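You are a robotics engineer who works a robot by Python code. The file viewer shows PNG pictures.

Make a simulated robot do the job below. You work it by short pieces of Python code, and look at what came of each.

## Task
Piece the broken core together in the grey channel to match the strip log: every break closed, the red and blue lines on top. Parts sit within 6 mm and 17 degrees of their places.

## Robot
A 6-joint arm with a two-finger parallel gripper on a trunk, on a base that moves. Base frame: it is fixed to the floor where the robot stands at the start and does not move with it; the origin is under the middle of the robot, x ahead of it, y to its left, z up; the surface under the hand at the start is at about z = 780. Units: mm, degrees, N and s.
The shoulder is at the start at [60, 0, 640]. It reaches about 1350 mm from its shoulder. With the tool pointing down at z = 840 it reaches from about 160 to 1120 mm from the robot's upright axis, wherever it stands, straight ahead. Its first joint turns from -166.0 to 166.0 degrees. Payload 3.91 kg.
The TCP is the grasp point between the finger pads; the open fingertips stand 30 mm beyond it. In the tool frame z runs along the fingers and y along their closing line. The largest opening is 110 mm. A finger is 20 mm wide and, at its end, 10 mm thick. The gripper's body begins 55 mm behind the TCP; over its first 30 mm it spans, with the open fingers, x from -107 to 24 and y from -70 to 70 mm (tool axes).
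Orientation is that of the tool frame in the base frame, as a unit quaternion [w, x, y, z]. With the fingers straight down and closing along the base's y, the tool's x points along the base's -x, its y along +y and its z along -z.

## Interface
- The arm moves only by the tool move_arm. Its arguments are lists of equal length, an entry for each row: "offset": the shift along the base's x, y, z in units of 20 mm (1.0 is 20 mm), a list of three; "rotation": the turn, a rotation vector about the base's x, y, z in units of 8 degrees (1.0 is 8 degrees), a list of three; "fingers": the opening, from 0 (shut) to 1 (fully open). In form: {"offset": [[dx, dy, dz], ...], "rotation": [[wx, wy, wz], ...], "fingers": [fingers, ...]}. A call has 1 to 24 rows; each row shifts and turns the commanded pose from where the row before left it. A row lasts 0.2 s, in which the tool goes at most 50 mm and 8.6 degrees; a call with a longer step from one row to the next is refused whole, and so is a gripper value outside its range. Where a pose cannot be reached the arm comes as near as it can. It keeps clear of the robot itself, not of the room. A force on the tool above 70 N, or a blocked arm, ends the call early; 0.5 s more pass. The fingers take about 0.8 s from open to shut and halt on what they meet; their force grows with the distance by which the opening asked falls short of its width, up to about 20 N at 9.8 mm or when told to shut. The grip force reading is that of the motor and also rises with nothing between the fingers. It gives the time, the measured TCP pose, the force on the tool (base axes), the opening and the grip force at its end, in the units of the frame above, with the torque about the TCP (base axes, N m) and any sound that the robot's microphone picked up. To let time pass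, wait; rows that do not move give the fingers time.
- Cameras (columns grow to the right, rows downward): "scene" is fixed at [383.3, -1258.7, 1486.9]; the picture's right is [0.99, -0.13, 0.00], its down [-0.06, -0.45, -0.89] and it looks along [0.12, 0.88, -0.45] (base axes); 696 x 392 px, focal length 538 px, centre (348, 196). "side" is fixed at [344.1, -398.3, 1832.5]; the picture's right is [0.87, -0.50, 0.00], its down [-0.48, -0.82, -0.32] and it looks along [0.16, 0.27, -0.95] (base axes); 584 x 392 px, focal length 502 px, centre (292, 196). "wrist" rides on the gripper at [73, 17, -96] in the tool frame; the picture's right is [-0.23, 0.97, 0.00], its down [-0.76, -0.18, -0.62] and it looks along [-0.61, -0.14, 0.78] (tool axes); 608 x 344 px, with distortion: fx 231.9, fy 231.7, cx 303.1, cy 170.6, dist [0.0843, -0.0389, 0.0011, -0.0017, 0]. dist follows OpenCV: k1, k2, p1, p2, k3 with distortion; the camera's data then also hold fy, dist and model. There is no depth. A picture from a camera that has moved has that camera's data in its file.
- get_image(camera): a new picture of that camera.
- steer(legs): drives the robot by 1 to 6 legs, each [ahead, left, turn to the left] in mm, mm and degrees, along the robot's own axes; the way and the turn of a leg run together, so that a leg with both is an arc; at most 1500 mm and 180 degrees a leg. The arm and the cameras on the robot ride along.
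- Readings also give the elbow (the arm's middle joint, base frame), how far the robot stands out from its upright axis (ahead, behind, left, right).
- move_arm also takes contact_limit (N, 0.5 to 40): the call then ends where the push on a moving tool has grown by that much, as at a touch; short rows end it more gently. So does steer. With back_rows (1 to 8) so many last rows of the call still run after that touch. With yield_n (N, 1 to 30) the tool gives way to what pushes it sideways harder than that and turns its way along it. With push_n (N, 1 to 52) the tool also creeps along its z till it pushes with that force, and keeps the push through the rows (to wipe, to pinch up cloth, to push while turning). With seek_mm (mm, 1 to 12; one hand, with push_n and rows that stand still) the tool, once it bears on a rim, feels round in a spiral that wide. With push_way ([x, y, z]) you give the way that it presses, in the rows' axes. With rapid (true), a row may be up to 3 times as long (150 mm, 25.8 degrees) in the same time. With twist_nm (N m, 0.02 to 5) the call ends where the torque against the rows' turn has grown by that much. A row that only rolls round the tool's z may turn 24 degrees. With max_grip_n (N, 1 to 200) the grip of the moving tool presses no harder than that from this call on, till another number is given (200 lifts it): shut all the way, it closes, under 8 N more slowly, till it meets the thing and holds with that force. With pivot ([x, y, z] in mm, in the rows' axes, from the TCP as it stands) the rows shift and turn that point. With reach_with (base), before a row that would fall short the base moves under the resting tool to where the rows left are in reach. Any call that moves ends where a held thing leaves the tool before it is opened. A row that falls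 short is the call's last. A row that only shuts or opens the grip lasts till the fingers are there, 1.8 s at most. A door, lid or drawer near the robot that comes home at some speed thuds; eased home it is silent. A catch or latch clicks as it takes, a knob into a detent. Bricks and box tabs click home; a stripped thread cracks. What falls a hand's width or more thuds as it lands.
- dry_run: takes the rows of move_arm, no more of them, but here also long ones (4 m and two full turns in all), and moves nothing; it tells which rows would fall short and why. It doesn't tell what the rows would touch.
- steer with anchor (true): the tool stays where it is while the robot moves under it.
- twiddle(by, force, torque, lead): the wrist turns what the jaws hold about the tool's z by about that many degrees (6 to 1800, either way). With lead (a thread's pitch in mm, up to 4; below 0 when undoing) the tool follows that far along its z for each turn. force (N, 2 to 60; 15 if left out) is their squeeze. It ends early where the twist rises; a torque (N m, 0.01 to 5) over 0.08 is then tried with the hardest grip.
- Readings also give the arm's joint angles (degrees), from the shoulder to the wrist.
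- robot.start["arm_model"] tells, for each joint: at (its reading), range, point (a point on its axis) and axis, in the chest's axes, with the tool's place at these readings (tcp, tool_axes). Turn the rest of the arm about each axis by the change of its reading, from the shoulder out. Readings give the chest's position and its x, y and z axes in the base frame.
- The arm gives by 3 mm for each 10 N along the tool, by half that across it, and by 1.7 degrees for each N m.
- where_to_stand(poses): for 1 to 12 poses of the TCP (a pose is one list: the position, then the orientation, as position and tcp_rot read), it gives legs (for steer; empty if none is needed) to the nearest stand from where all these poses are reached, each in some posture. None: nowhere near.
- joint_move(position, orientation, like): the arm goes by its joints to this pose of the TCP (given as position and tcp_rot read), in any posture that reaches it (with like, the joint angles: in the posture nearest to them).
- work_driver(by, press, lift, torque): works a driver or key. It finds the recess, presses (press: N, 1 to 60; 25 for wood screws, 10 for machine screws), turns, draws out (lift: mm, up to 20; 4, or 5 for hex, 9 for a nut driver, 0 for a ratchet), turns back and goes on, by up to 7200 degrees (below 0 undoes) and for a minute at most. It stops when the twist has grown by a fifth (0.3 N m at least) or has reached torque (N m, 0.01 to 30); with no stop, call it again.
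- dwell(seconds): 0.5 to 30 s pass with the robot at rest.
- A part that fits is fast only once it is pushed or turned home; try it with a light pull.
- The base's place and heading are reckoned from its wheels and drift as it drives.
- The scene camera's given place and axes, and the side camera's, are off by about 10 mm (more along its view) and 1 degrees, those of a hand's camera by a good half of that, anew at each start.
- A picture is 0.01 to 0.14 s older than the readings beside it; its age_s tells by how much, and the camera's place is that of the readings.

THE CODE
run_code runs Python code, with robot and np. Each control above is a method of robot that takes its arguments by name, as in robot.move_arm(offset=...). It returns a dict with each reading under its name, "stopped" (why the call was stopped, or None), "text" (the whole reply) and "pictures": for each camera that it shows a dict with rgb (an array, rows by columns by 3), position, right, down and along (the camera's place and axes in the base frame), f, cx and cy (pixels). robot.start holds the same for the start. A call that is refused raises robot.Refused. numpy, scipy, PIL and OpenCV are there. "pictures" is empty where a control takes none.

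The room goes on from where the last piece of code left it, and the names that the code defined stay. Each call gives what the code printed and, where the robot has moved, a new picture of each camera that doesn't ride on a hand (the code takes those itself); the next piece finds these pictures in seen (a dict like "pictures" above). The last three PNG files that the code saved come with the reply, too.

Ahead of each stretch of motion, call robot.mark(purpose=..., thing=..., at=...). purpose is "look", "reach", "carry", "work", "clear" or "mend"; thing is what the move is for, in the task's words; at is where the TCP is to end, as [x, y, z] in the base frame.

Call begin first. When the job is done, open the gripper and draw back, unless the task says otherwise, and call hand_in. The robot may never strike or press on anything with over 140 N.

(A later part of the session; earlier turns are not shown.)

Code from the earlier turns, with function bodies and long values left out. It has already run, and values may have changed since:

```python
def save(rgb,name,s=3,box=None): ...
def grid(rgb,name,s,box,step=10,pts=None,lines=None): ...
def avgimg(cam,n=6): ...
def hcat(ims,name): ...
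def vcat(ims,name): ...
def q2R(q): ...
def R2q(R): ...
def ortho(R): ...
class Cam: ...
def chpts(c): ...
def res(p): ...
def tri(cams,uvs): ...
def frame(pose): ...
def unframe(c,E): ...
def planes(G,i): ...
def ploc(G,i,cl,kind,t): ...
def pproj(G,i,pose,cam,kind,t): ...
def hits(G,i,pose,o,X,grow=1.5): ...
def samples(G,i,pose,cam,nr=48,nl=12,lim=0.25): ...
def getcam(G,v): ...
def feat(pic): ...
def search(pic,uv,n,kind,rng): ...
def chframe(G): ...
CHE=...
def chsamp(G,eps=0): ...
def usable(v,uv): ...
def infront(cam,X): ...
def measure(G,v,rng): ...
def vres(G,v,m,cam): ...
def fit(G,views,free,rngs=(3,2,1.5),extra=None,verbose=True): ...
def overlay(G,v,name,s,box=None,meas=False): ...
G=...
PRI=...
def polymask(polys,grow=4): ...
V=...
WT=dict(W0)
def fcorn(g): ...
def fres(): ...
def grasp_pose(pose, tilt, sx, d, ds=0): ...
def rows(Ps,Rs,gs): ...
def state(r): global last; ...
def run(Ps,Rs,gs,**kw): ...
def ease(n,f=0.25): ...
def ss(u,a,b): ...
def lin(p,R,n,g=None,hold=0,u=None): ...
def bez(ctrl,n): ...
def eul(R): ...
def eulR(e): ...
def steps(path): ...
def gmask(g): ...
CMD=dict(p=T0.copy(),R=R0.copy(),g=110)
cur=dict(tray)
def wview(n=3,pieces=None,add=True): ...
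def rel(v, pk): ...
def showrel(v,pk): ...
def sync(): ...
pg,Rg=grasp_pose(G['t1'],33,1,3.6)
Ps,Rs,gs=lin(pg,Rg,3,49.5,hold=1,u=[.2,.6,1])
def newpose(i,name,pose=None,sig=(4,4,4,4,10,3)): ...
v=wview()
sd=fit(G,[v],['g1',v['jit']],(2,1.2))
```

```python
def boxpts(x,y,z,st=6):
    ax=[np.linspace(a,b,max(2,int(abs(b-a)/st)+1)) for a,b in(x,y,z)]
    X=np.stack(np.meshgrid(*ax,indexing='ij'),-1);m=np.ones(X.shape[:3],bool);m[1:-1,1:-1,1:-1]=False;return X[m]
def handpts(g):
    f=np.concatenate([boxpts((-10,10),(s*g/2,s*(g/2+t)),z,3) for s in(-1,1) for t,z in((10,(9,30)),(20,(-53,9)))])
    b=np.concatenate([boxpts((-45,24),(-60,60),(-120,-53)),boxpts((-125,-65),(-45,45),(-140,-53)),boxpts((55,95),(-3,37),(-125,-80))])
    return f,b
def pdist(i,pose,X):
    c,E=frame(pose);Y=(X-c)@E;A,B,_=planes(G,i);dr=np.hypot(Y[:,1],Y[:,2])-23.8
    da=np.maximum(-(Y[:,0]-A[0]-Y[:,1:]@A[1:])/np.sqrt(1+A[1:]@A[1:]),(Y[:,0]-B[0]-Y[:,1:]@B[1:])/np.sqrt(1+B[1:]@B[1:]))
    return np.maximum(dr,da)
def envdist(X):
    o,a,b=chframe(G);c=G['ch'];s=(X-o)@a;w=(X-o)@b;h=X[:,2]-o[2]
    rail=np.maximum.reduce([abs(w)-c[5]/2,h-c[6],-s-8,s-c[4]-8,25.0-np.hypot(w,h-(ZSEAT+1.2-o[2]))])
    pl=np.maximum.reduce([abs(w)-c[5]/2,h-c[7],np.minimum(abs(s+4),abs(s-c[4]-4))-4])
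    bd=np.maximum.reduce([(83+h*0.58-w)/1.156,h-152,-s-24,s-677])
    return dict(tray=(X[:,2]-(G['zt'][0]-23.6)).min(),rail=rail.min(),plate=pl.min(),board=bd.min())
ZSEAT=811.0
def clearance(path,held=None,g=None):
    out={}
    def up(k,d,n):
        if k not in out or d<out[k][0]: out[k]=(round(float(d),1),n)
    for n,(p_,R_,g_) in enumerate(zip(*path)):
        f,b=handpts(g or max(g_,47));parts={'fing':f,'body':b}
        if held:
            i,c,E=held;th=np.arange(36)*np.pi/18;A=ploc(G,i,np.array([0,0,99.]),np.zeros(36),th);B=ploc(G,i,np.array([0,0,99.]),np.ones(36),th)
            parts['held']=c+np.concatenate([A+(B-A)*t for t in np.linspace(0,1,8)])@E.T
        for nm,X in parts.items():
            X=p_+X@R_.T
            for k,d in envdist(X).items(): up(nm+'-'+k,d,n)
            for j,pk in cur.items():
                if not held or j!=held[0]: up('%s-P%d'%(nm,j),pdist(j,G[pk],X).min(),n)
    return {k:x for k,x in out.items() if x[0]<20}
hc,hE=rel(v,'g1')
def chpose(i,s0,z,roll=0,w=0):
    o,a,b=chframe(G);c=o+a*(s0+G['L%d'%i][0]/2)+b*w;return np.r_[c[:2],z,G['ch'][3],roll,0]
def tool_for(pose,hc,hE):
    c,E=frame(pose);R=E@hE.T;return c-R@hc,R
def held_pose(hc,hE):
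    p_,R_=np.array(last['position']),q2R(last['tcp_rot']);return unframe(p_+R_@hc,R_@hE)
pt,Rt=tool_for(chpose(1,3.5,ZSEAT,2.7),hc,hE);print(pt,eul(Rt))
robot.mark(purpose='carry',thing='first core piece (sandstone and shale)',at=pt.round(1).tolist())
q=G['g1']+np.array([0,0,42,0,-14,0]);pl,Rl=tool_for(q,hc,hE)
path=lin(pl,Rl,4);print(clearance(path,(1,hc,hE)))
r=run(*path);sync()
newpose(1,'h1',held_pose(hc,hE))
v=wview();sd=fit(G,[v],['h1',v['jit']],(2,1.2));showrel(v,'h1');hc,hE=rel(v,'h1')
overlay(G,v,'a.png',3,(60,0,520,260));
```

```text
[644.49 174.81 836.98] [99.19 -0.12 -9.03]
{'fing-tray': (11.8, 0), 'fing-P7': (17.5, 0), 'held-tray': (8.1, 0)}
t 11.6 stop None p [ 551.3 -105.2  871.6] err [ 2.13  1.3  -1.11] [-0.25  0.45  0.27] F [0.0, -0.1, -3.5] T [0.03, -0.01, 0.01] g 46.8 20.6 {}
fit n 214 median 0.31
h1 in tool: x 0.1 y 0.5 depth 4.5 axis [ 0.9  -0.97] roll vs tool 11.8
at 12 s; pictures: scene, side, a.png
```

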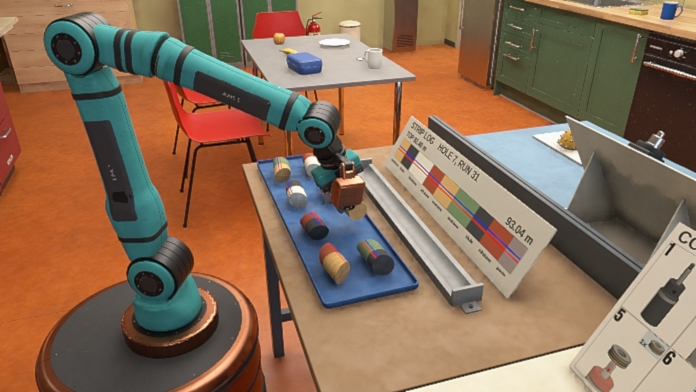

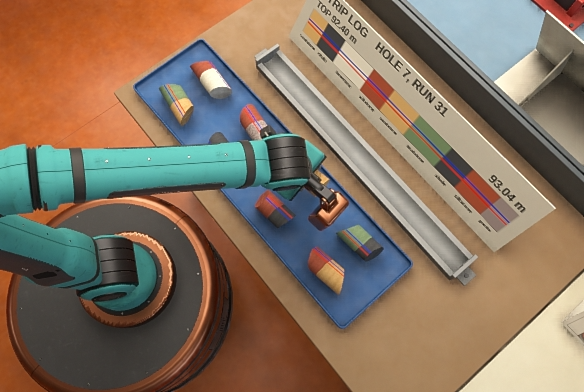

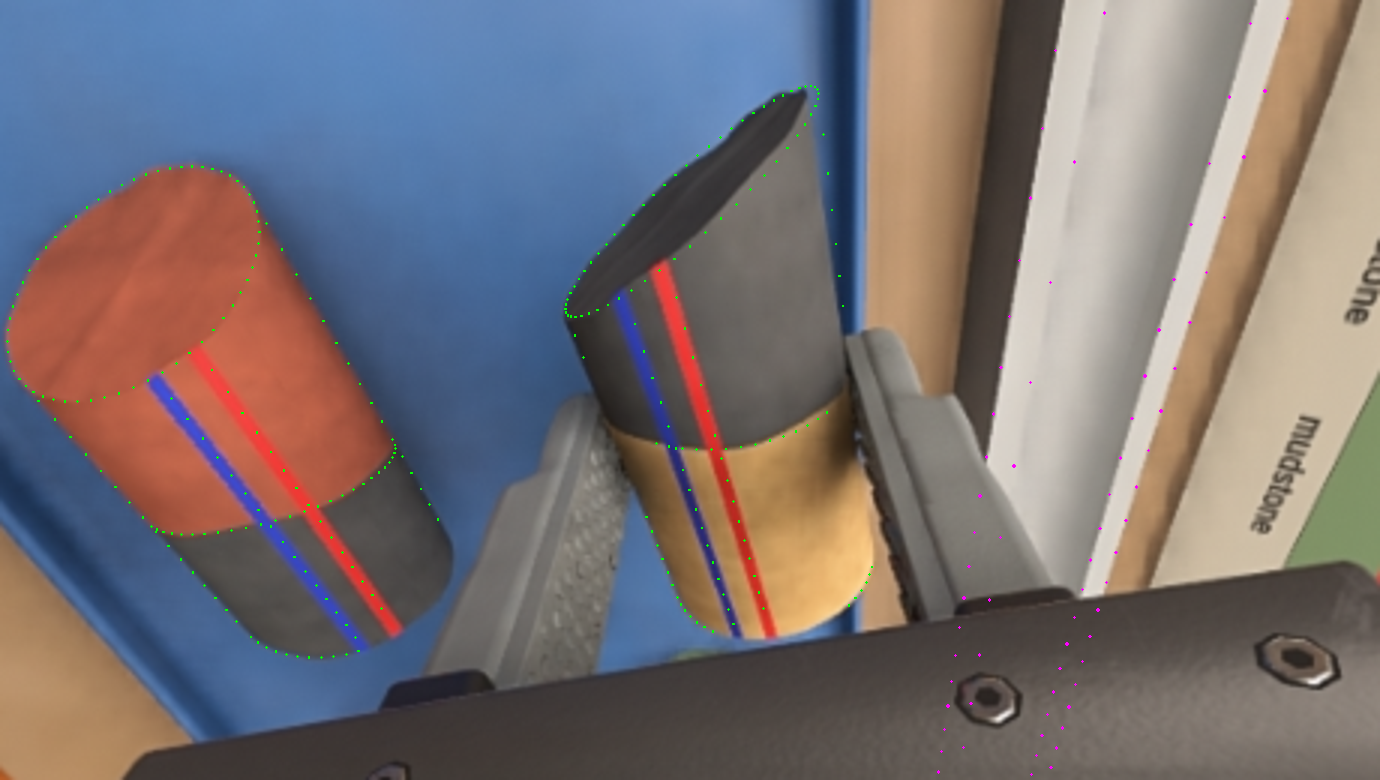

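```python
V.pop();hc,hE=rel(V[-1],'g1')
def wrapZ(e):
    return e
def carry_path(pose_end,hc,hE,n,up0=40,up1=70,ra=0.0,rb=1.0,fe=0.2,tiltw=(0,1)):
    p_,R_=CMD['p'],CMD['R'];c0=p_+R_@hc;pt,Rt=tool_for(pose_end,hc,hE);c1=pose_end[:3];Z=np.array([0,0,1.])
    Cs,u=bez([c0,c0+Z*up0,c0+Z*up0+(c1-c0)*[.1,.1,0],c1+Z*up1+(c0-c1)*[.1,.1,0],c1+Z*up1,c1],n)
    e0,e1=eul(R_),eul(Rt);tt=(np.arange(n)+1)/n
    w=np.interp((tt-ra)/(rb-ra),np.linspace(0,1,101),np.r_[0,ease(100,fe)]);w2=ss(tt,*tiltw)
    Rs=[eulR(e0+(e1-e0)*[a,b,b]) for a,b in zip(w,w2)]
    return [c-R@hc for c,R in zip(Cs,Rs)],Rs,[0]*n
path=carry_path(chpose(1,9,ZSEAT+32,2.7),hc,hE,24,35,50,fe=0.13)
print(steps(path),clearance(path,(1,hc,hE)));print(robot.dry_run(**rows(*path))['text'])
if steps(path)[1]<8.6:
    r=run(*path);sync();print(r['joint angles'])
    newpose(1,'h1',held_pose(hc,hE),(.5,.5,.5,.5,2,.5))
    v=wview();sd=fit(G,V,list(G.keys()),(2,1.2));showrel(v,'h1')
    for k in('cW','ch','zt',v['jit']): print(k,G[k],sd[k])
    overlay(G,v,'a.png',3,(60,0,520,260));
```

```text
(np.float64(17.4), np.float64(8.0)) {'held-rail': (17.9, 23), 'held-plate': (8.6, 22)}
every row is in reach
t 17.0 stop None p [643.7 171.1 868.7] err [-1.68  1.72 -0.28] [-0.19  0.38 -0.4 ] F [0.7, 0.0, -3.6] T [0.01, 0.0, -0.02] g 46.8 20.1 {}
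[-16.7, 0.2, 0.0, 111.4, -1.3, 59.7, -81.6]
fit n 4583 median 0.2
h1 in tool: x -0.3 y -0.1 depth 3.7 axis [-0.05 -0.26] roll vs tool 11.8
cW [-0.12  1.71  1.84  0.03 -0.26  0.33] [0.21 0.35 0.5  0.09 0.07 0.07]
ch [641.45 219.95 779.49   9.3  651.33  68.75  21.75  38.12   7.76  22.59  34.89  27.82   2.35   6.68] [0.41 0.42 0.91 0.07 0.88 0.19 0.77 0.77 0.32 0.12 0.85 0.38 0.88 1.58]
zt [805.95] [0.48]
j6 [-0.14  0.02 -0.1  -0.   -0.   -0.06] [0.3  0.31 0.31 0.09 0.08 0.08]
at 17 s; pictures: scene, side, a.png
```

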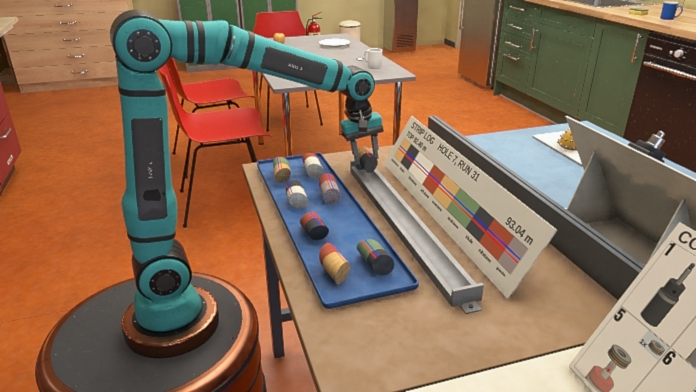

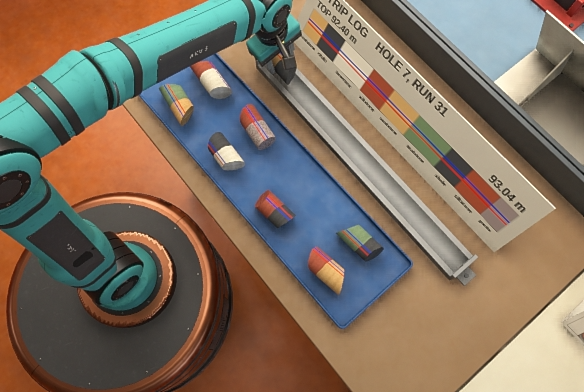

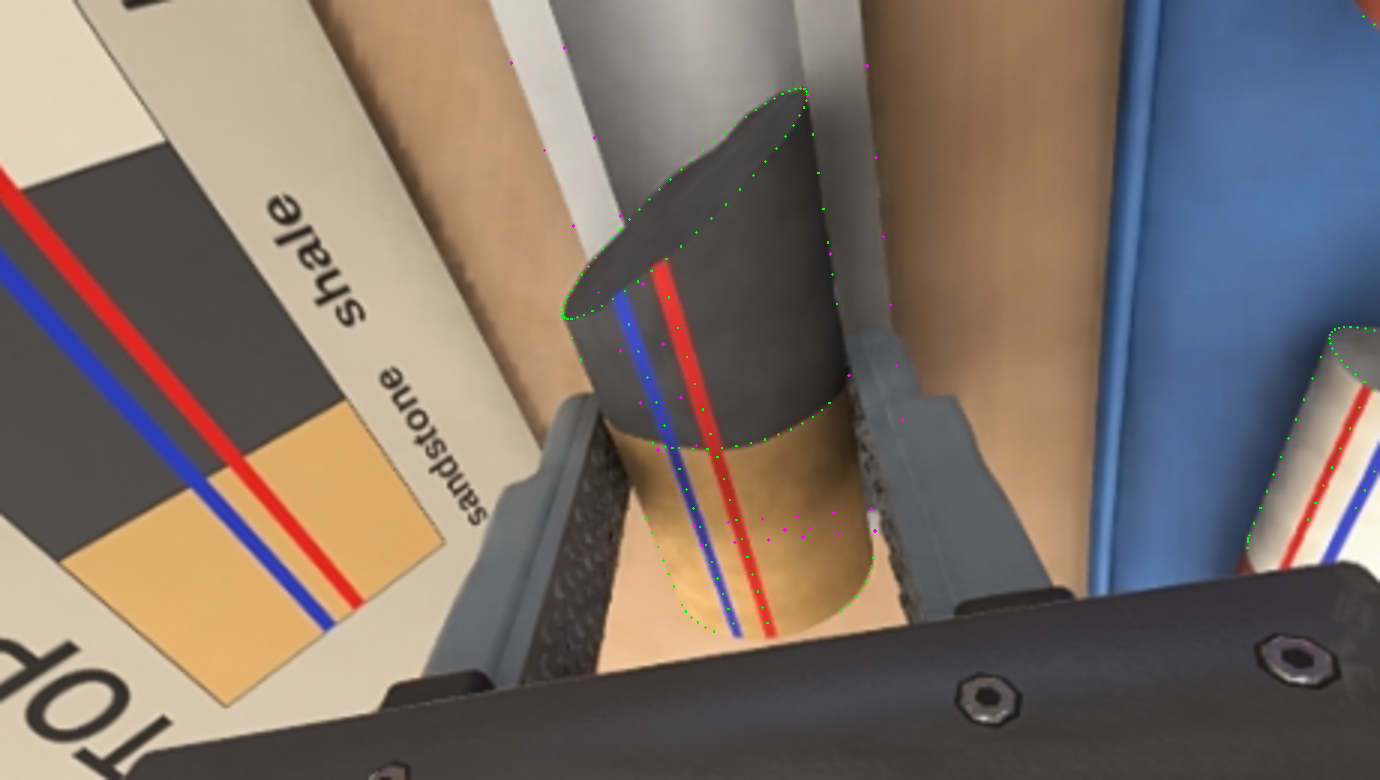

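```python
def showch(i,pose=None):
    pose=G[cur[i]] if pose is None else pose;o,a,b=chframe(G);d=pose[:3]-o;L=G['L%d'%i][0]
    print('P%d s %.1f..%.1f w %.1f z %.1f yaw %.1f roll %.1f pitch %.1f'%(i,d@a-L/2,d@a+L/2,d@b,pose[2],pose[3]-G['ch'][3],pose[4],pose[5]));return d@a-L/2,d@a+L/2
CHE[:4]=[('Tron','Bron',80),('Trof','Brof',80),('Trif','Brif',80),('Trin','Brin',50)]
pt,Rt=tool_for(chpose(1,5.5,ZSEAT+5,2.7),hc,hE)
r=run(*lin(pt,Rt,5));sync()
showch(1,held_pose(hc,hE))
newpose(1,'h1b',held_pose(hc,hE),(.5,.5,.5,.5,2,.5))
v=wview();sd=fit(G,V,list(G.keys()),(2,1.2));showrel(v,'h1b');showch(1)
for k in('cW','ch','zt',v['jit']): print(k,G[k],sd[k])
overlay(G,v,'a.png',3,(60,0,520,260));
```

```text
t 18.3 stop None p [644.5 172.5 842.1] err [-0.37 -0.56  0.12] [ 0.21 -0.    0.05] F [0.7, 0.6, -4.0] T [0.0, -0.02, 0.06] g 46.8 20.0 {}
P1 s 5.9..87.6 w -0.4 z 816.1 yaw 0.0 roll 2.7 pitch -0.2
fit n 5265 median 0.18
h1b in tool: x -0.1 y -0.0 depth 3.9 axis [-0.12 -0.18] roll vs tool 11.8
P1 s 6.2..87.9 w -0.3 z 816.0 yaw -0.1 roll 2.7 pitch -0.2
cW [-0.08  1.69  1.61  0.04 -0.27  0.27] [0.18 0.32 0.41 0.08 0.06 0.07]
ch [641.18 220.2  779.54   9.33 651.35  68.73  21.7   38.15   7.72  22.58  34.86  27.83   2.38   6.76] [0.31 0.39 0.86 0.06 0.83 0.14 0.77 0.77 0.32 0.08 0.85 0.38 0.89 1.58]
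zt [806.19] [0.4]
j7 [-0.32 -0.43 -0.08  0.06 -0.07 -0.13] [0.27 0.28 0.27 0.09 0.08 0.08]
at 18 s; pictures: scene, side, a.png
```

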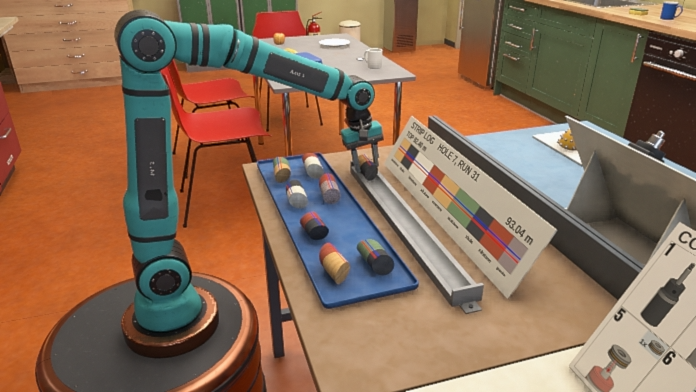

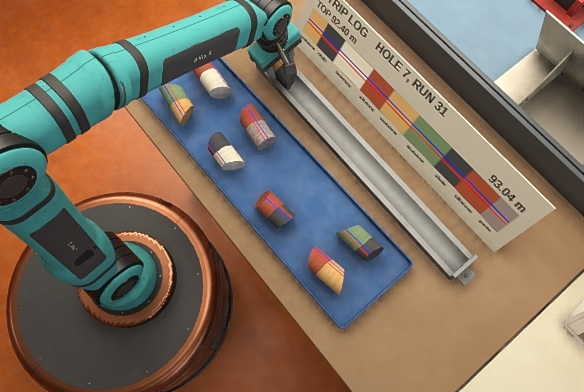

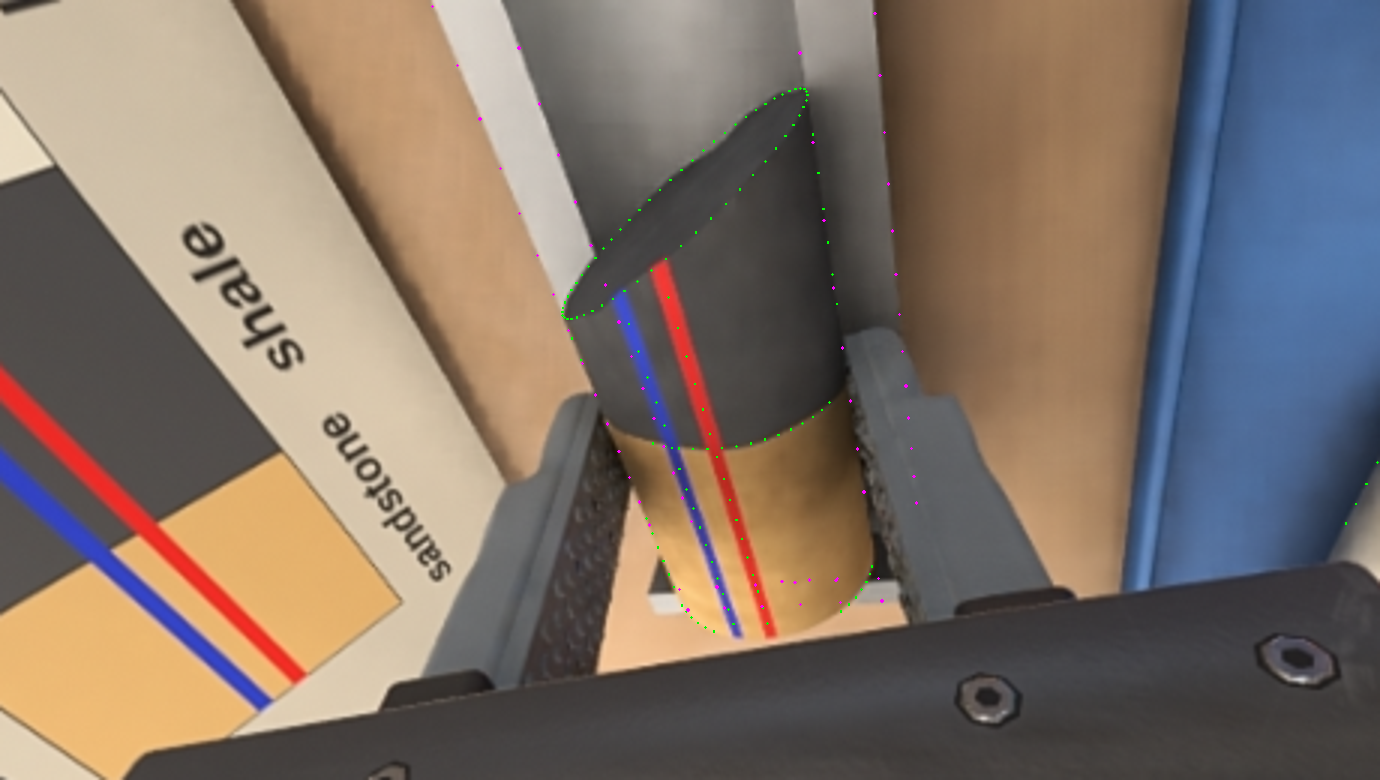

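```python
pt,Rt=tool_for(chpose(1,3.8,ZSEAT-2,2.7),hc,hE)
Ps,Rs,gs=lin(pt,Rt,7,u=np.array([.2,.4,.55,.68,.8,.9,1]),hold=2)
for k,P_ in enumerate(Ps): P_[:2]=CMD['p'][:2]+(pt-CMD['p'])[:2]*min(1,(k+1)/2)
r=run(Ps,Rs,gs,contact_limit=4);sync()
showch(1,held_pose(hc,hE))
newpose(1,'h1c',held_pose(hc,hE),(.5,.5,.5,.5,2,.5))
v=wview();sd=fit(G,V,list(G.keys()),(2,1.2));showrel(v,'h1c');showch(1)
print(clearance(([CMD['p']],[CMD['R']],[47]),(1,hc,hE)))
overlay(G,v,'a.png',3,(60,0,520,260));
```

```text
t 20.1 stop stopped in row 6: the force on the tool changed by as much as was asked; the commanded pose now lies on the row's line, as far along as the tool got p [644.8 174.3 837.5] err [ 0.46 -0.71  2.52] [ 0.21 -0.    0.02] F [1.1, 0.8, -2.3] T [0.0, -0.02, -0.02] g 47.1 19.7 {}
clock: 20.1
position: [644.8, 174.3, 837.5]
tcp_rot: [-0.062, 0.759, -0.646, 0.049]
wrist_force: [1.1, 0.8, -2.3]
wrist_torque: [0.0, -0.02, -0.02]
grip_width: 47.1
gripper_force: 19.7
joint angles: [-16.9, 1.3, 0.0, 113.7, -1.0, 55.9, -81.9]
elbow: [118.4, 18.8, 1231.8]
joints allow a turn about the tool's z of: [250.0, -90.0]
robot x, y, heading: [0.7, -0.9, -0.0]
stands out: [695.0, 305.0, 305.0, 305.0]
chest position: [62.6, 0.7, 640.0]
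chest axes: [[1.0, 0.0, -0.0032], [0.0, 1.0, -0.0007], [0.0032, 0.0007, 1.0]]
stopped in row 6: the force on the tool changed by as much as was asked; the commanded pose now lies on the row's line, as far along as the tool got
P1 s 4.5..86.1 w 0.4 z 811.5 yaw 0.0 roll 2.7 pitch -0.2
fit n 5407 median 0.19
h1c in tool: x -0.1 y 0.0 depth 3.9 axis [-0.17 -0.3 ] roll vs tool 12.0
P1 s 4.1..85.8 w 0.2 z 811.7 yaw -0.1 roll 2.9 pitch -0.2
{'fing-rail': (1.5, 0), 'held-tray': (5.2, 0), 'held-rail': (0.3, 0), 'held-plate': (4.3, 0)}
at 20 s; pictures: scene, side, a.png
```

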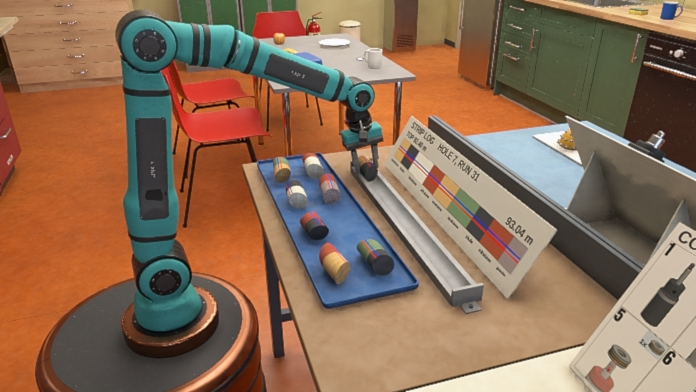

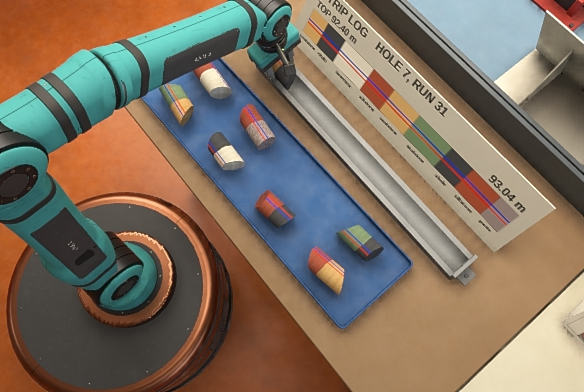

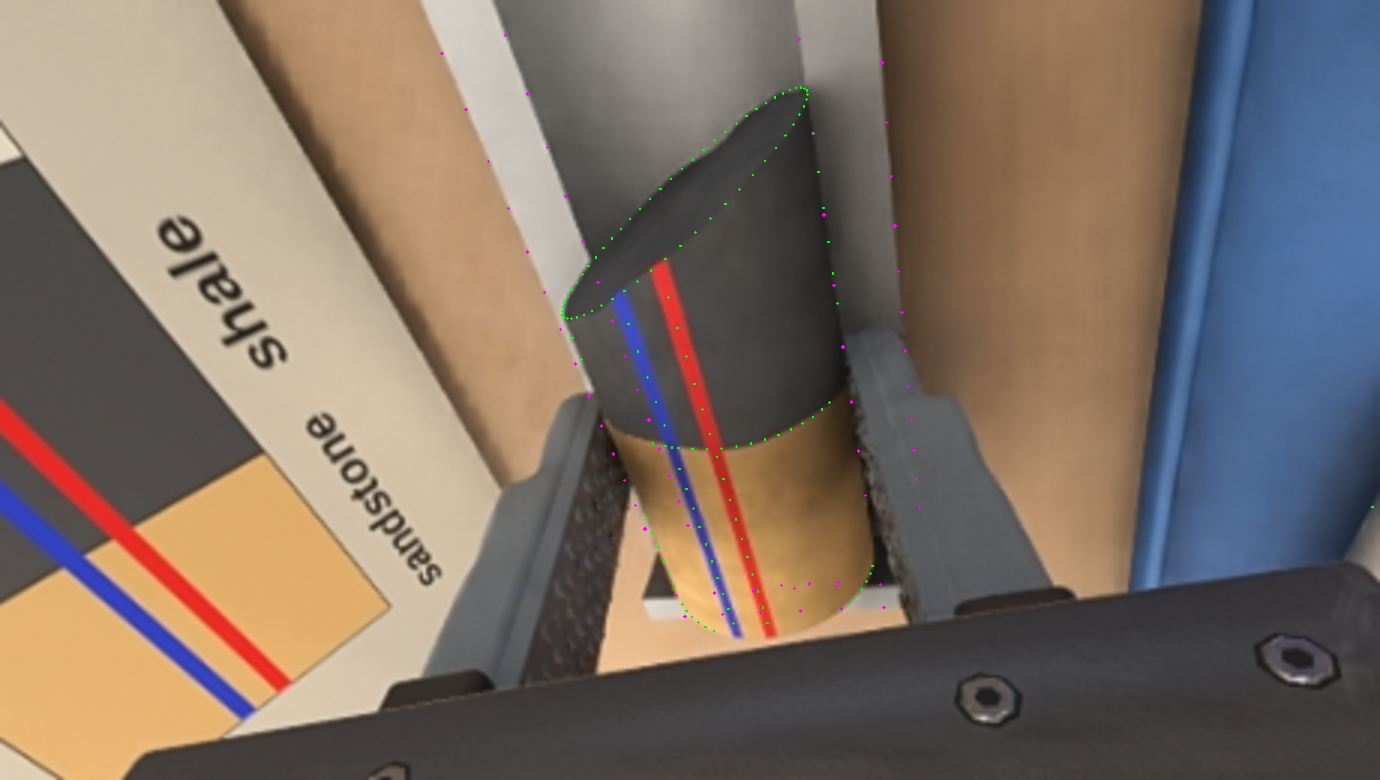

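```python
robot.mark(purpose='clear',thing='first core piece (sandstone and shale)',at=CMD['p'].round(1).tolist())
r=run([CMD['p']],[CMD['R']],[60]);sync()
newpose(1,'c1',None,(2,2,2,2,10,2))
v=wview();sd=fit(G,[v],['c1',v['jit']],(3,2,1.2));showrel(v,'c1');showch(1)
overlay(G,v,'a.png',3,(60,0,520,260));
```

```text
t 20.9 stop None p [644.4 174.4 836.9] err [-0.4  0.1 -0.6] [-0.36  0.29  0.14] F [-0.6, 0.2, 0.5] T [0.01, -0.02, 0.0] g 60.3 0.0 {'mean force': [0.5, 0.47, -0.41]}
fit n 139 median 0.24
c1 in tool: x -1.2 y -0.2 depth 2.4 axis [-0.2   0.01] roll vs tool 10.5
P1 s 3.7..85.3 w -0.4 z 810.3 yaw -0.0 roll 1.5 pitch 0.1
at 21 s; pictures: scene, side, a.png
```

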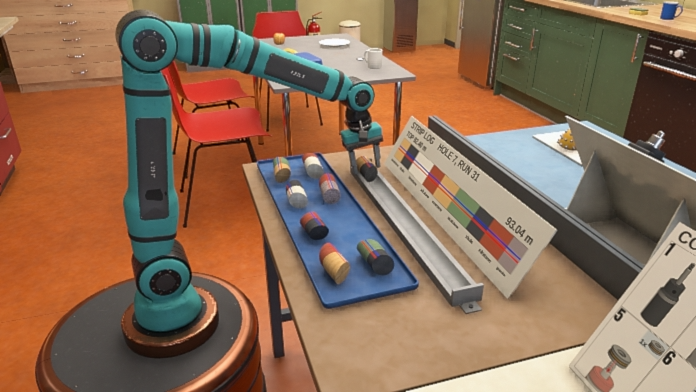

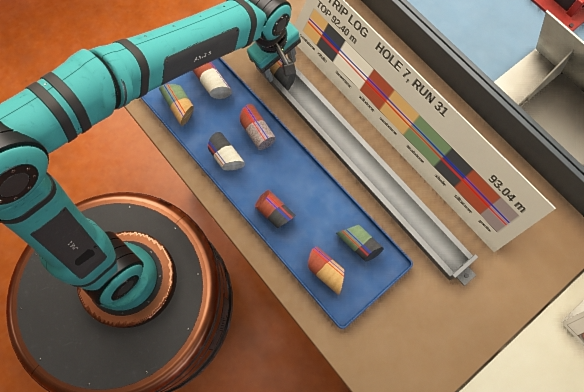

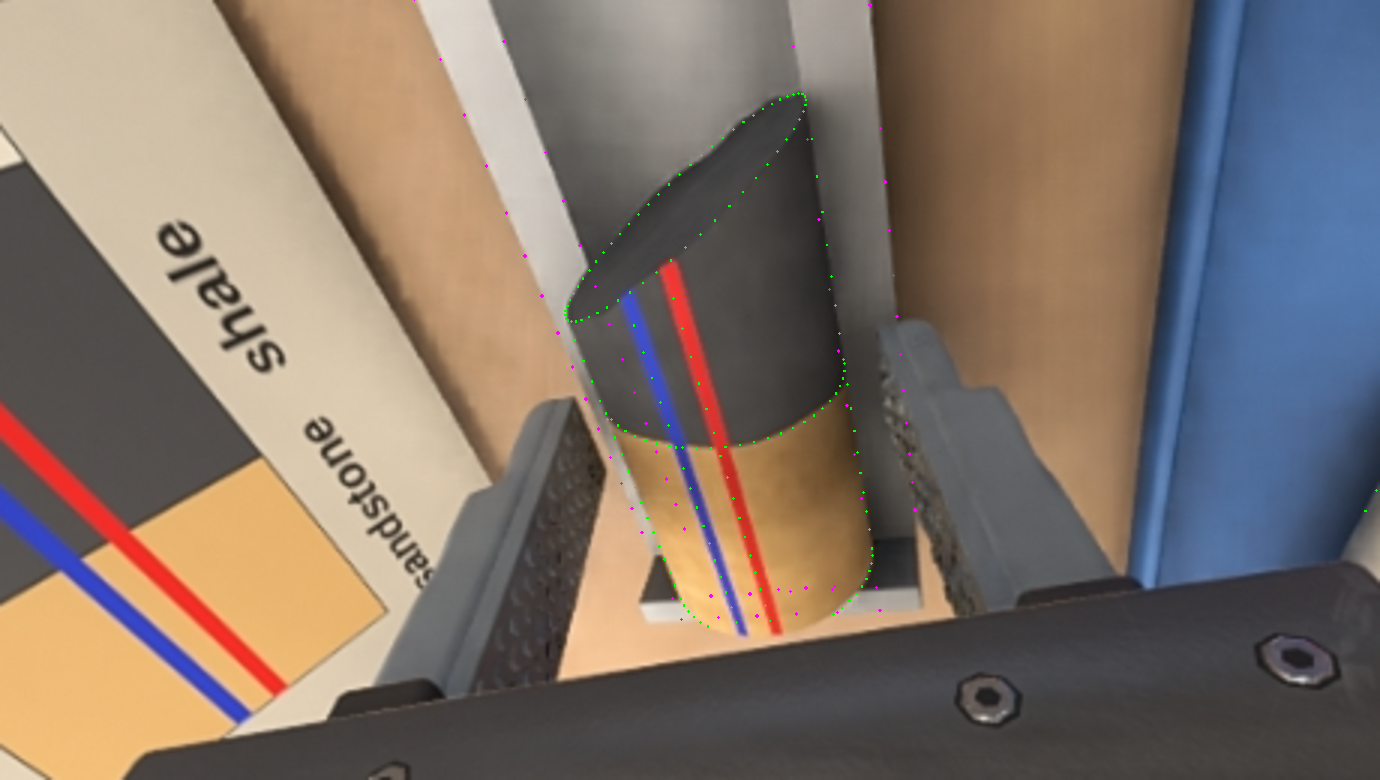

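```python
ZSEAT=810.3
def reach_path(pg,Rg,back,n,g,out=70,inn=90,tw=(0.15,0.8)):
    p_,R_=CMD['p'],CMD['R'];pre=pg-Rg[:,2]*back
    Ps,u=bez([p_,p_-R_[:,2]*out*.6,p_-R_[:,2]*out,pre-Rg[:,2]*inn,pre-Rg[:,2]*inn*.7,pre-Rg[:,2]*inn*.4,pre],n)
    e0,e1=eul(R_),eul(Rg);tt=(np.arange(n)+1)/n
    return list(Ps),[eulR(e0+(e1-e0)*t) for t in ss(tt,*tw)],[CMD['g'] if t<0.4 else g for t in tt]
def refit(v,keys=None):
    global sd
    sd=fit(G,[v],[v['jit']]+(keys or []),(3,2,1.2),verbose=False)
def allfit(): 
    global sd
    sd=fit(G,V,list(G.keys()),(1.5,1.2))
pg,Rg=grasp_pose(G['t2'],-33,1,3.5)
path=reach_path(pg,Rg,18,14,53,out=80)
cl=clearance(path);print(steps(path),cl);dr=robot.dry_run(**rows(*path))['text'];print(dr)
```

```text
(np.float64(31.2), np.float64(4.0)) {'fing-tray': (15.9, 13), 'fing-rail': (6.9, 0), 'fing-P1': (6.3, 0), 'fing-P2': (6.4, 13)}
every row is in reach
at 21 s; pictures: scene, side
```

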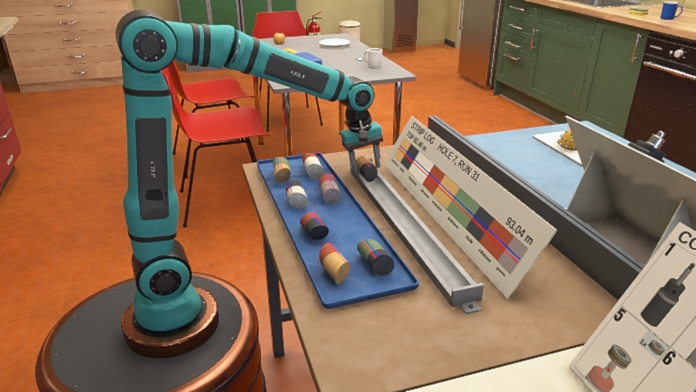

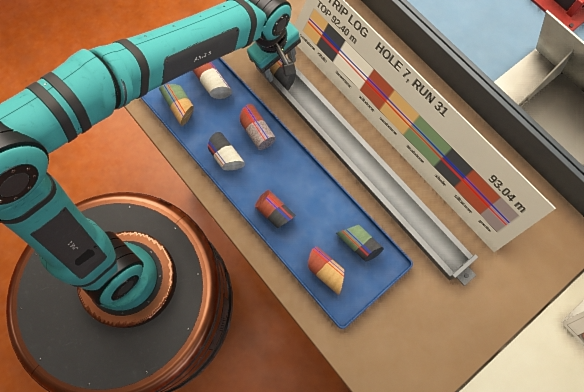

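```python
print(robot.dry_run(**rows(path[0]+[pg],path[1]+[Rg],path[2]+[53]))['text'])
robot.mark(purpose='reach',thing='second core piece (shale and limestone)',at=pg.round(1).tolist())
r=run(*path);sync();print(r['joint angles'])
v=wview();refit(v);allfit();showrel(v,'t2');print(G['t2'],G[v['jit']],G['cW'])
overlay(G,v,'a.png',3,(60,0,520,260));
```

```text
every row is in reach
t 24.4 stop None p [408.8  45.3 847.1] err [-0.06  0.29  3.67] [ 0.04 -0.15 -0.11] F [-0.5, 0.6, -0.4] T [0.01, -0.01, -0.01] g 52.8 0.0 {}
[-8.0, -33.8, 0.0, 143.3, -1.4, 37.2, -87.8]
fit n 5924 median 0.19
t2 in tool: x 1.2 y 2.0 depth -16.6 axis [-0.29 -0.08] roll vs tool -11.9
[432.76  47.9  806.43   6.66 -45.12   0.12] [ 0.29 -0.42 -0.2   0.07  0.05  0.05] [-0.12  1.78  1.44  0.05 -0.27  0.29]
at 24 s; pictures: scene, side, a.png
```

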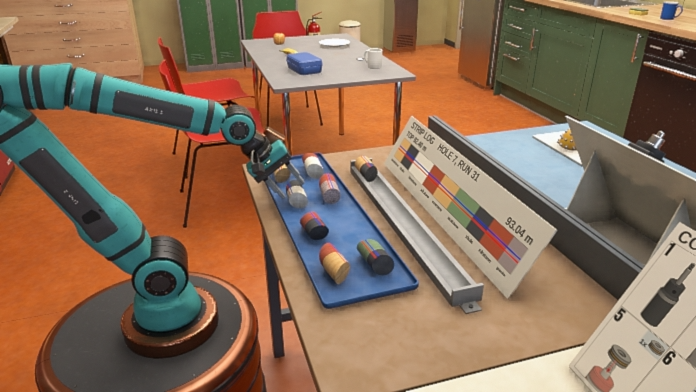

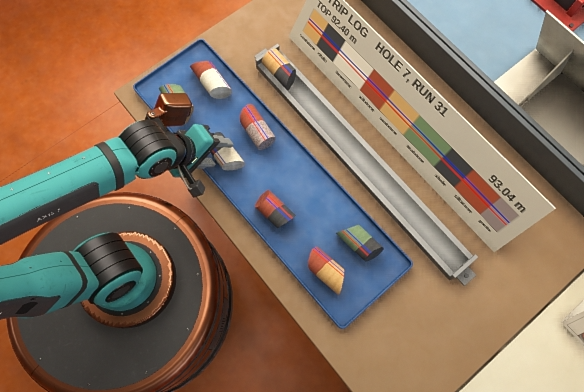

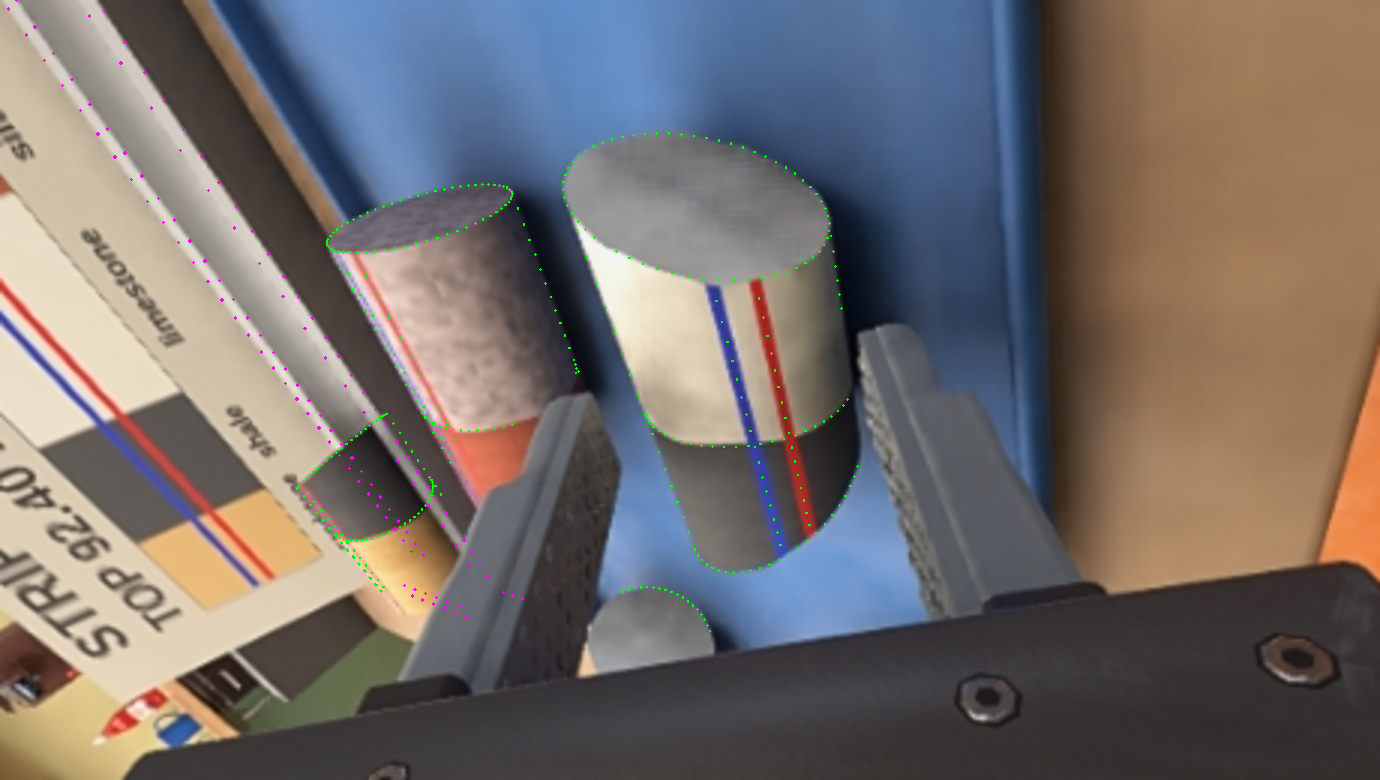

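```python
def bias(v):
    # where this view puts the TCP, less where the arm reads it
    cam=getcam(G,v);ct=Cam(WT,G['cW']);Rw=cam.R@ct.R.T;return cam.t-Rw@ct.t-v['tcp'][0]
def approach(pg,Rg,n=5,g=None,**kw):
    Ps,Rs,gs=lin(pg,Rg,n,g);z=Rg[:,2];d=pg-CMD['p'];lat=d-z*(d@z)
    Ps=[CMD['p']+z*(d@z)*u+lat*min(1,(k+1)/2) for k,u in enumerate(ease(n))]
    r=run(Ps,Rs,gs,**kw);sync();return r
def after_grip(i,name):
    global v,hc,hE
    newpose(i,name);v=wview();refit(v,[name]);showrel(v,name);hc,hE=rel(v,name)
    overlay(G,v,'a.png',2.5,(60,0,520,260))
bi=bias(v);print(bi)
pg,Rg=grasp_pose(G['t2'],-33,1,2.4)
r=approach(pg-bi,Rg,6,contact_limit=5)
v=wview();refit(v);showrel(v,'t2');bi=bias(v)
c_,_=rel(v,'t2')
if abs(c_[1])<1.3 and 30-c_[2]>0.8:
    pg,Rg=grasp_pose(G['t2'],-33,1,3.7)
    Ps,Rs,gs=lin(pg-bi,Rg,2,49.5,hold=1,u=[.4,1]);gs[-1]=0
    r=run(Ps,Rs,gs);sync();after_grip(2,'g2')
```

```text
[ 0.1   1.05 -0.62]
t 26.2 stop None p [418.1  44.1 828.4] err [ 0.37 -1.05 -1.8 ] [-0.06 -0.17 -0.03] F [-0.5, 0.0, 0.5] T [-0.03, -0.02, -0.02] g 52.8 0.1 {}
t2 in tool: x -0.8 y -0.7 depth 2.6 axis [-0.28  0.  ] roll vs tool -11.9
t 27.4 stop None p [419.   45.1 830.1] err [-0.27  0.09  2.16] [0.02 0.01 0.24] F [-0.4, 0.3, 2.1] T [0.0, -0.01, -0.03] g 47.0 19.6 {}
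g2 in tool: x -0.7 y -0.1 depth 3.6 axis [-0.34 -0.23] roll vs tool -11.5
at 27 s; pictures: scene, side, a.png
```

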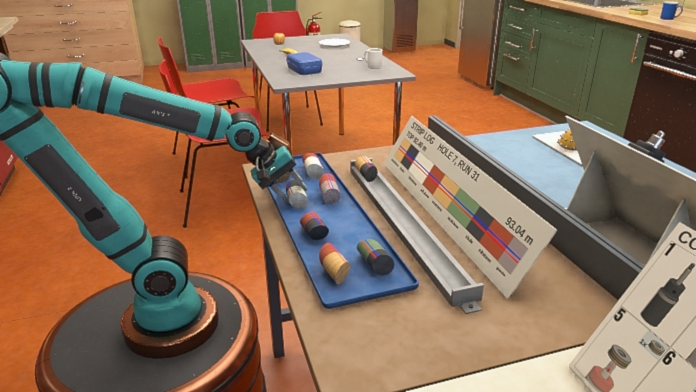

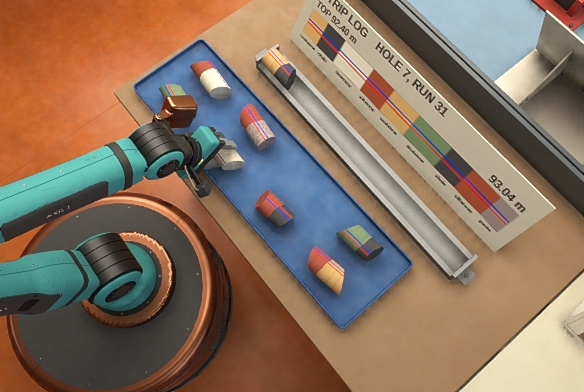

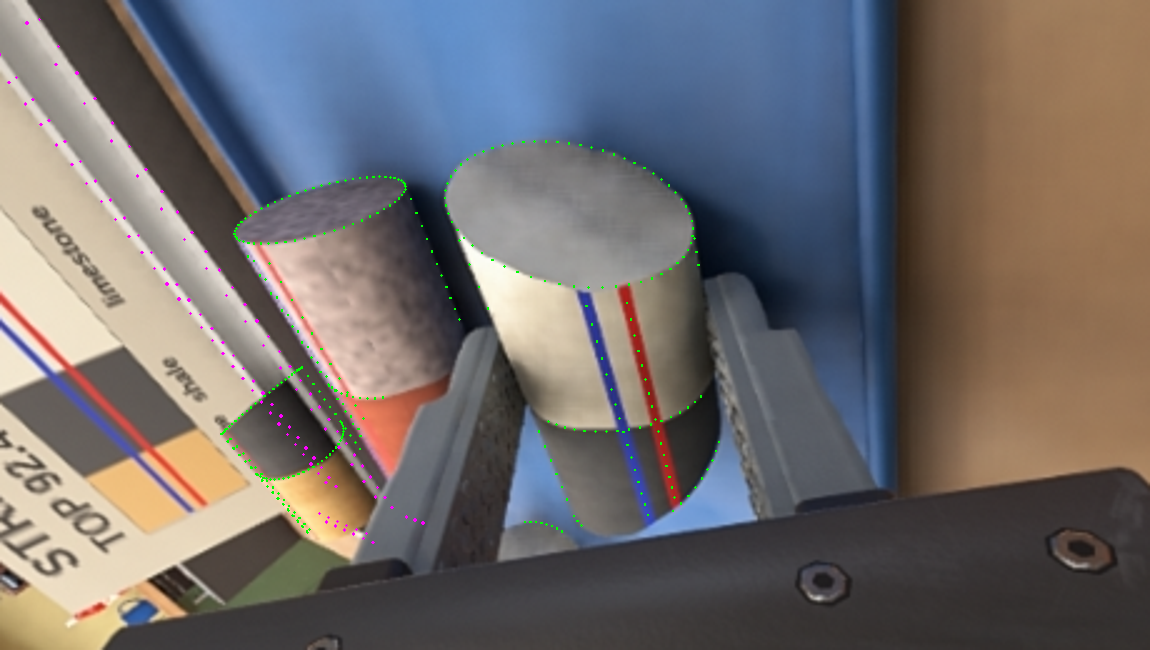

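```python
def do_carry(i,name,roll,n,up0=85,up1=80,gap=9,dz=12,rapid=False,**kw):
    global v,path,r
    s1=showch(i-1)[1]
    path=carry_path(chpose(i,s1+gap,ZSEAT+dz,roll),hc,hE,n,up0,up1,**kw)
    cl=clearance(path,(i,hc,hE));print(steps(path),cl);dr=robot.dry_run(**rows(*path))['text'];print(dr)
    bad={k:x for k,x in cl.items() if 'tray' not in k and x[0]<(3 if x[1]>=n-3 else 10)}
    if bad or 'every row' not in dr or(steps(path)[1]>8.55 and not rapid): print('NOT RUN',bad);return False
    robot.mark(purpose='carry',thing=name,at=tool_for(chpose(i,s1,ZSEAT,roll),hc,hE)[0].round(1).tolist())
    r=run(*path,**({'rapid':True} if rapid else {}));sync();print(r['joint angles'])
    look_held(i);return True
NH=[0]
def look_held(i,prev=False):
    global v
    NH[0]+=1;k='h%d_%d'%(i,NH[0]);newpose(i,k,held_pose(hc,hE),(1,1,1,.5,2,.5));ks=[k]
    if prev: k2='c%d_%d'%(i-1,NH[0]);newpose(i-1,k2,None,(.5,1.5,.3,.3,3,.3));ks.append(k2)
    v=wview();PRI[v['jit']]=(np.zeros(6),np.array([.7,.7,.7,.12,.12,.12]));refit(v,ks);showrel(v,k);showch(i-1);showch(i);print('bias',bias(v))
    overlay(G,v,'a.png',3,(100,0,500,240))
ok=do_carry(2,'second core piece (shale and limestone)',-2.5,15,tiltw=(0.1,0.8))
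```

```text
P1 s 3.9..85.5 w -0.2 z 810.2 yaw 0.1 roll 0.0 pitch -0.0
(np.float64(29.4), np.float64(6.0)) {'fing-tray': (9.4, 0), 'fing-rail': (12.0, 14), 'fing-P1': (18.7, 14), 'held-tray': (6.9, 0), 'held-rail': (6.4, 14), 'held-P1': (9.0, 14)}
every row is in reach
t 29.2 stop stopped in row 6: the held thing left the tool; the commanded pose is now the measured one p [481.2  57.8 906.9] err [-184.75  -34.63   58.5 ] [  4.03 -28.57  -1.65] F [0.7, 0.0, -0.3] T [0.0, 0.04, 0.0] g 0.0 15.8 {}
clock: 29.2
position: [481.2, 57.8, 906.9]
tcp_rot: [-0.13, 0.74, -0.651, 0.113]
wrist_force: [0.7, 0.0, -0.3]
wrist_torque: [0.0, 0.04, 0.0]
grip_width: 0.0
gripper_force: 15.8
joint angles: [-7.9, -22.6, 0.0, 128.4, -0.2, 54.3, -89.4]
elbow: [-122.2, -26.6, 1204.9]
joints allow a turn about the tool's z of: [260.0, -80.0]
robot x, y, heading: [0.6, -0.9, -0.0]
stands out: [518.0, 305.0, 305.0, 305.0]
chest position: [61.7, 0.4, 639.4]
chest axes: [[1.0, 0.0, -0.0011], [0.0, 1.0, 0.0], [0.0011, 0.0, 1.0]]
stopped in row 6: the held thing left the tool; the commanded pose is now the measured one
[-7.9, -22.6, 0.0, 128.4, -0.2, 54.3, -89.4]
h2_1 in tool: x -0.6 y -0.9 depth 4.1 axis [-0.29 -0.26] roll vs tool -12.1
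P1 s 3.9..85.5 w -0.2 z 810.2 yaw 0.1 roll 0.0 pitch -0.0
P2 s 98.5..167.9 w -175.3 z 882.0 yaw -1.9 roll -32.0 pitch 0.1
bias [-1.13  0.53 -0.77]
at 29 s; pictures: scene, side, a.png
```

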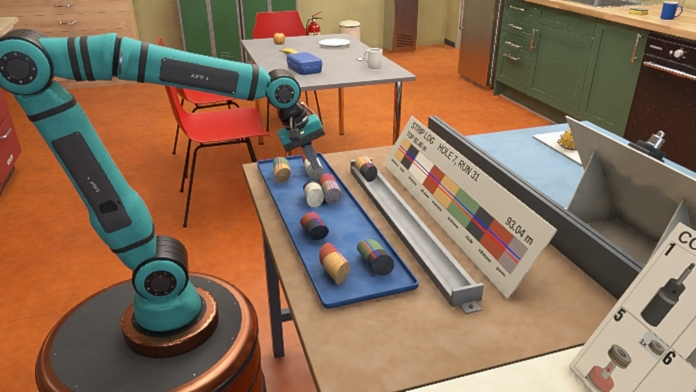

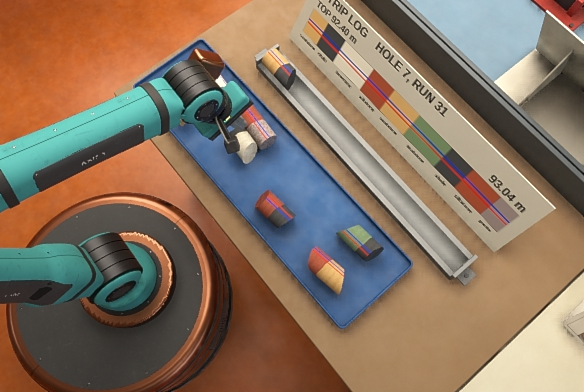

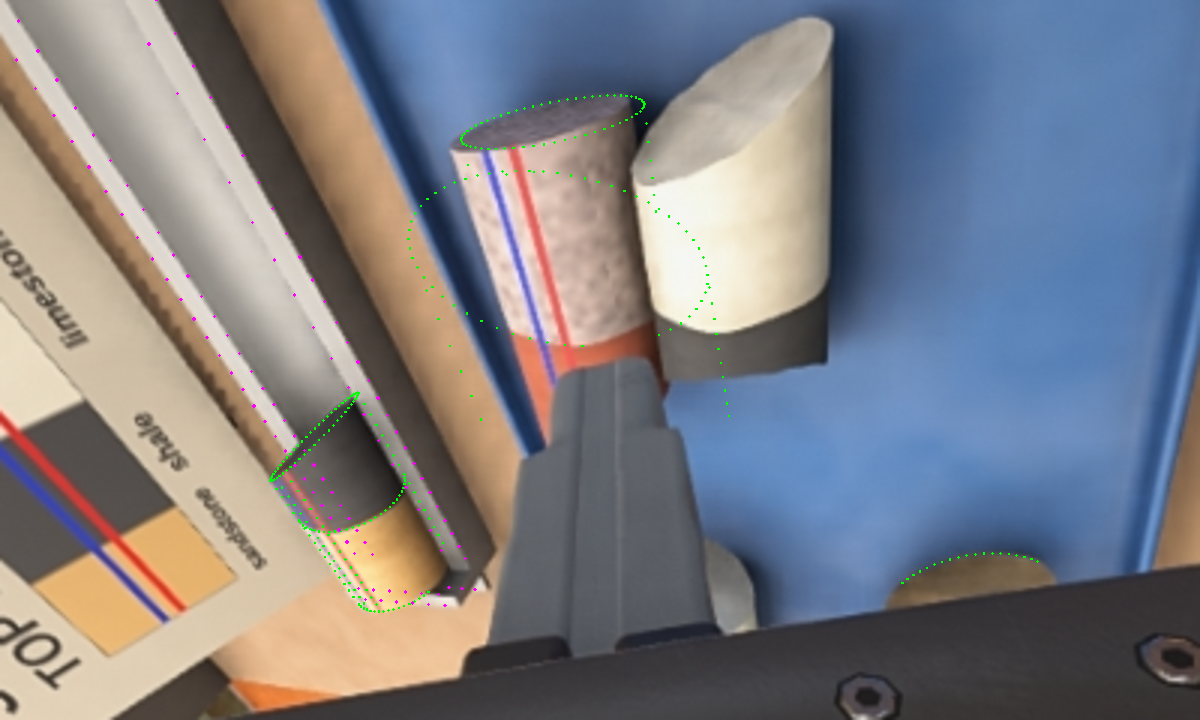

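```python
S1=avgimg('side',4);C1=avgimg('scene',4)
hcat([grid(S1['rgb'],None,10,(210,95,290,175),5),grid(C1['rgb'],None,12,(285,155,350,220),5)],'a.png')
grid(v['pic']['rgb'],'b.png',7,(230,0,400,150));
```

```text
at 29 s; pictures: a.png, b.png
```

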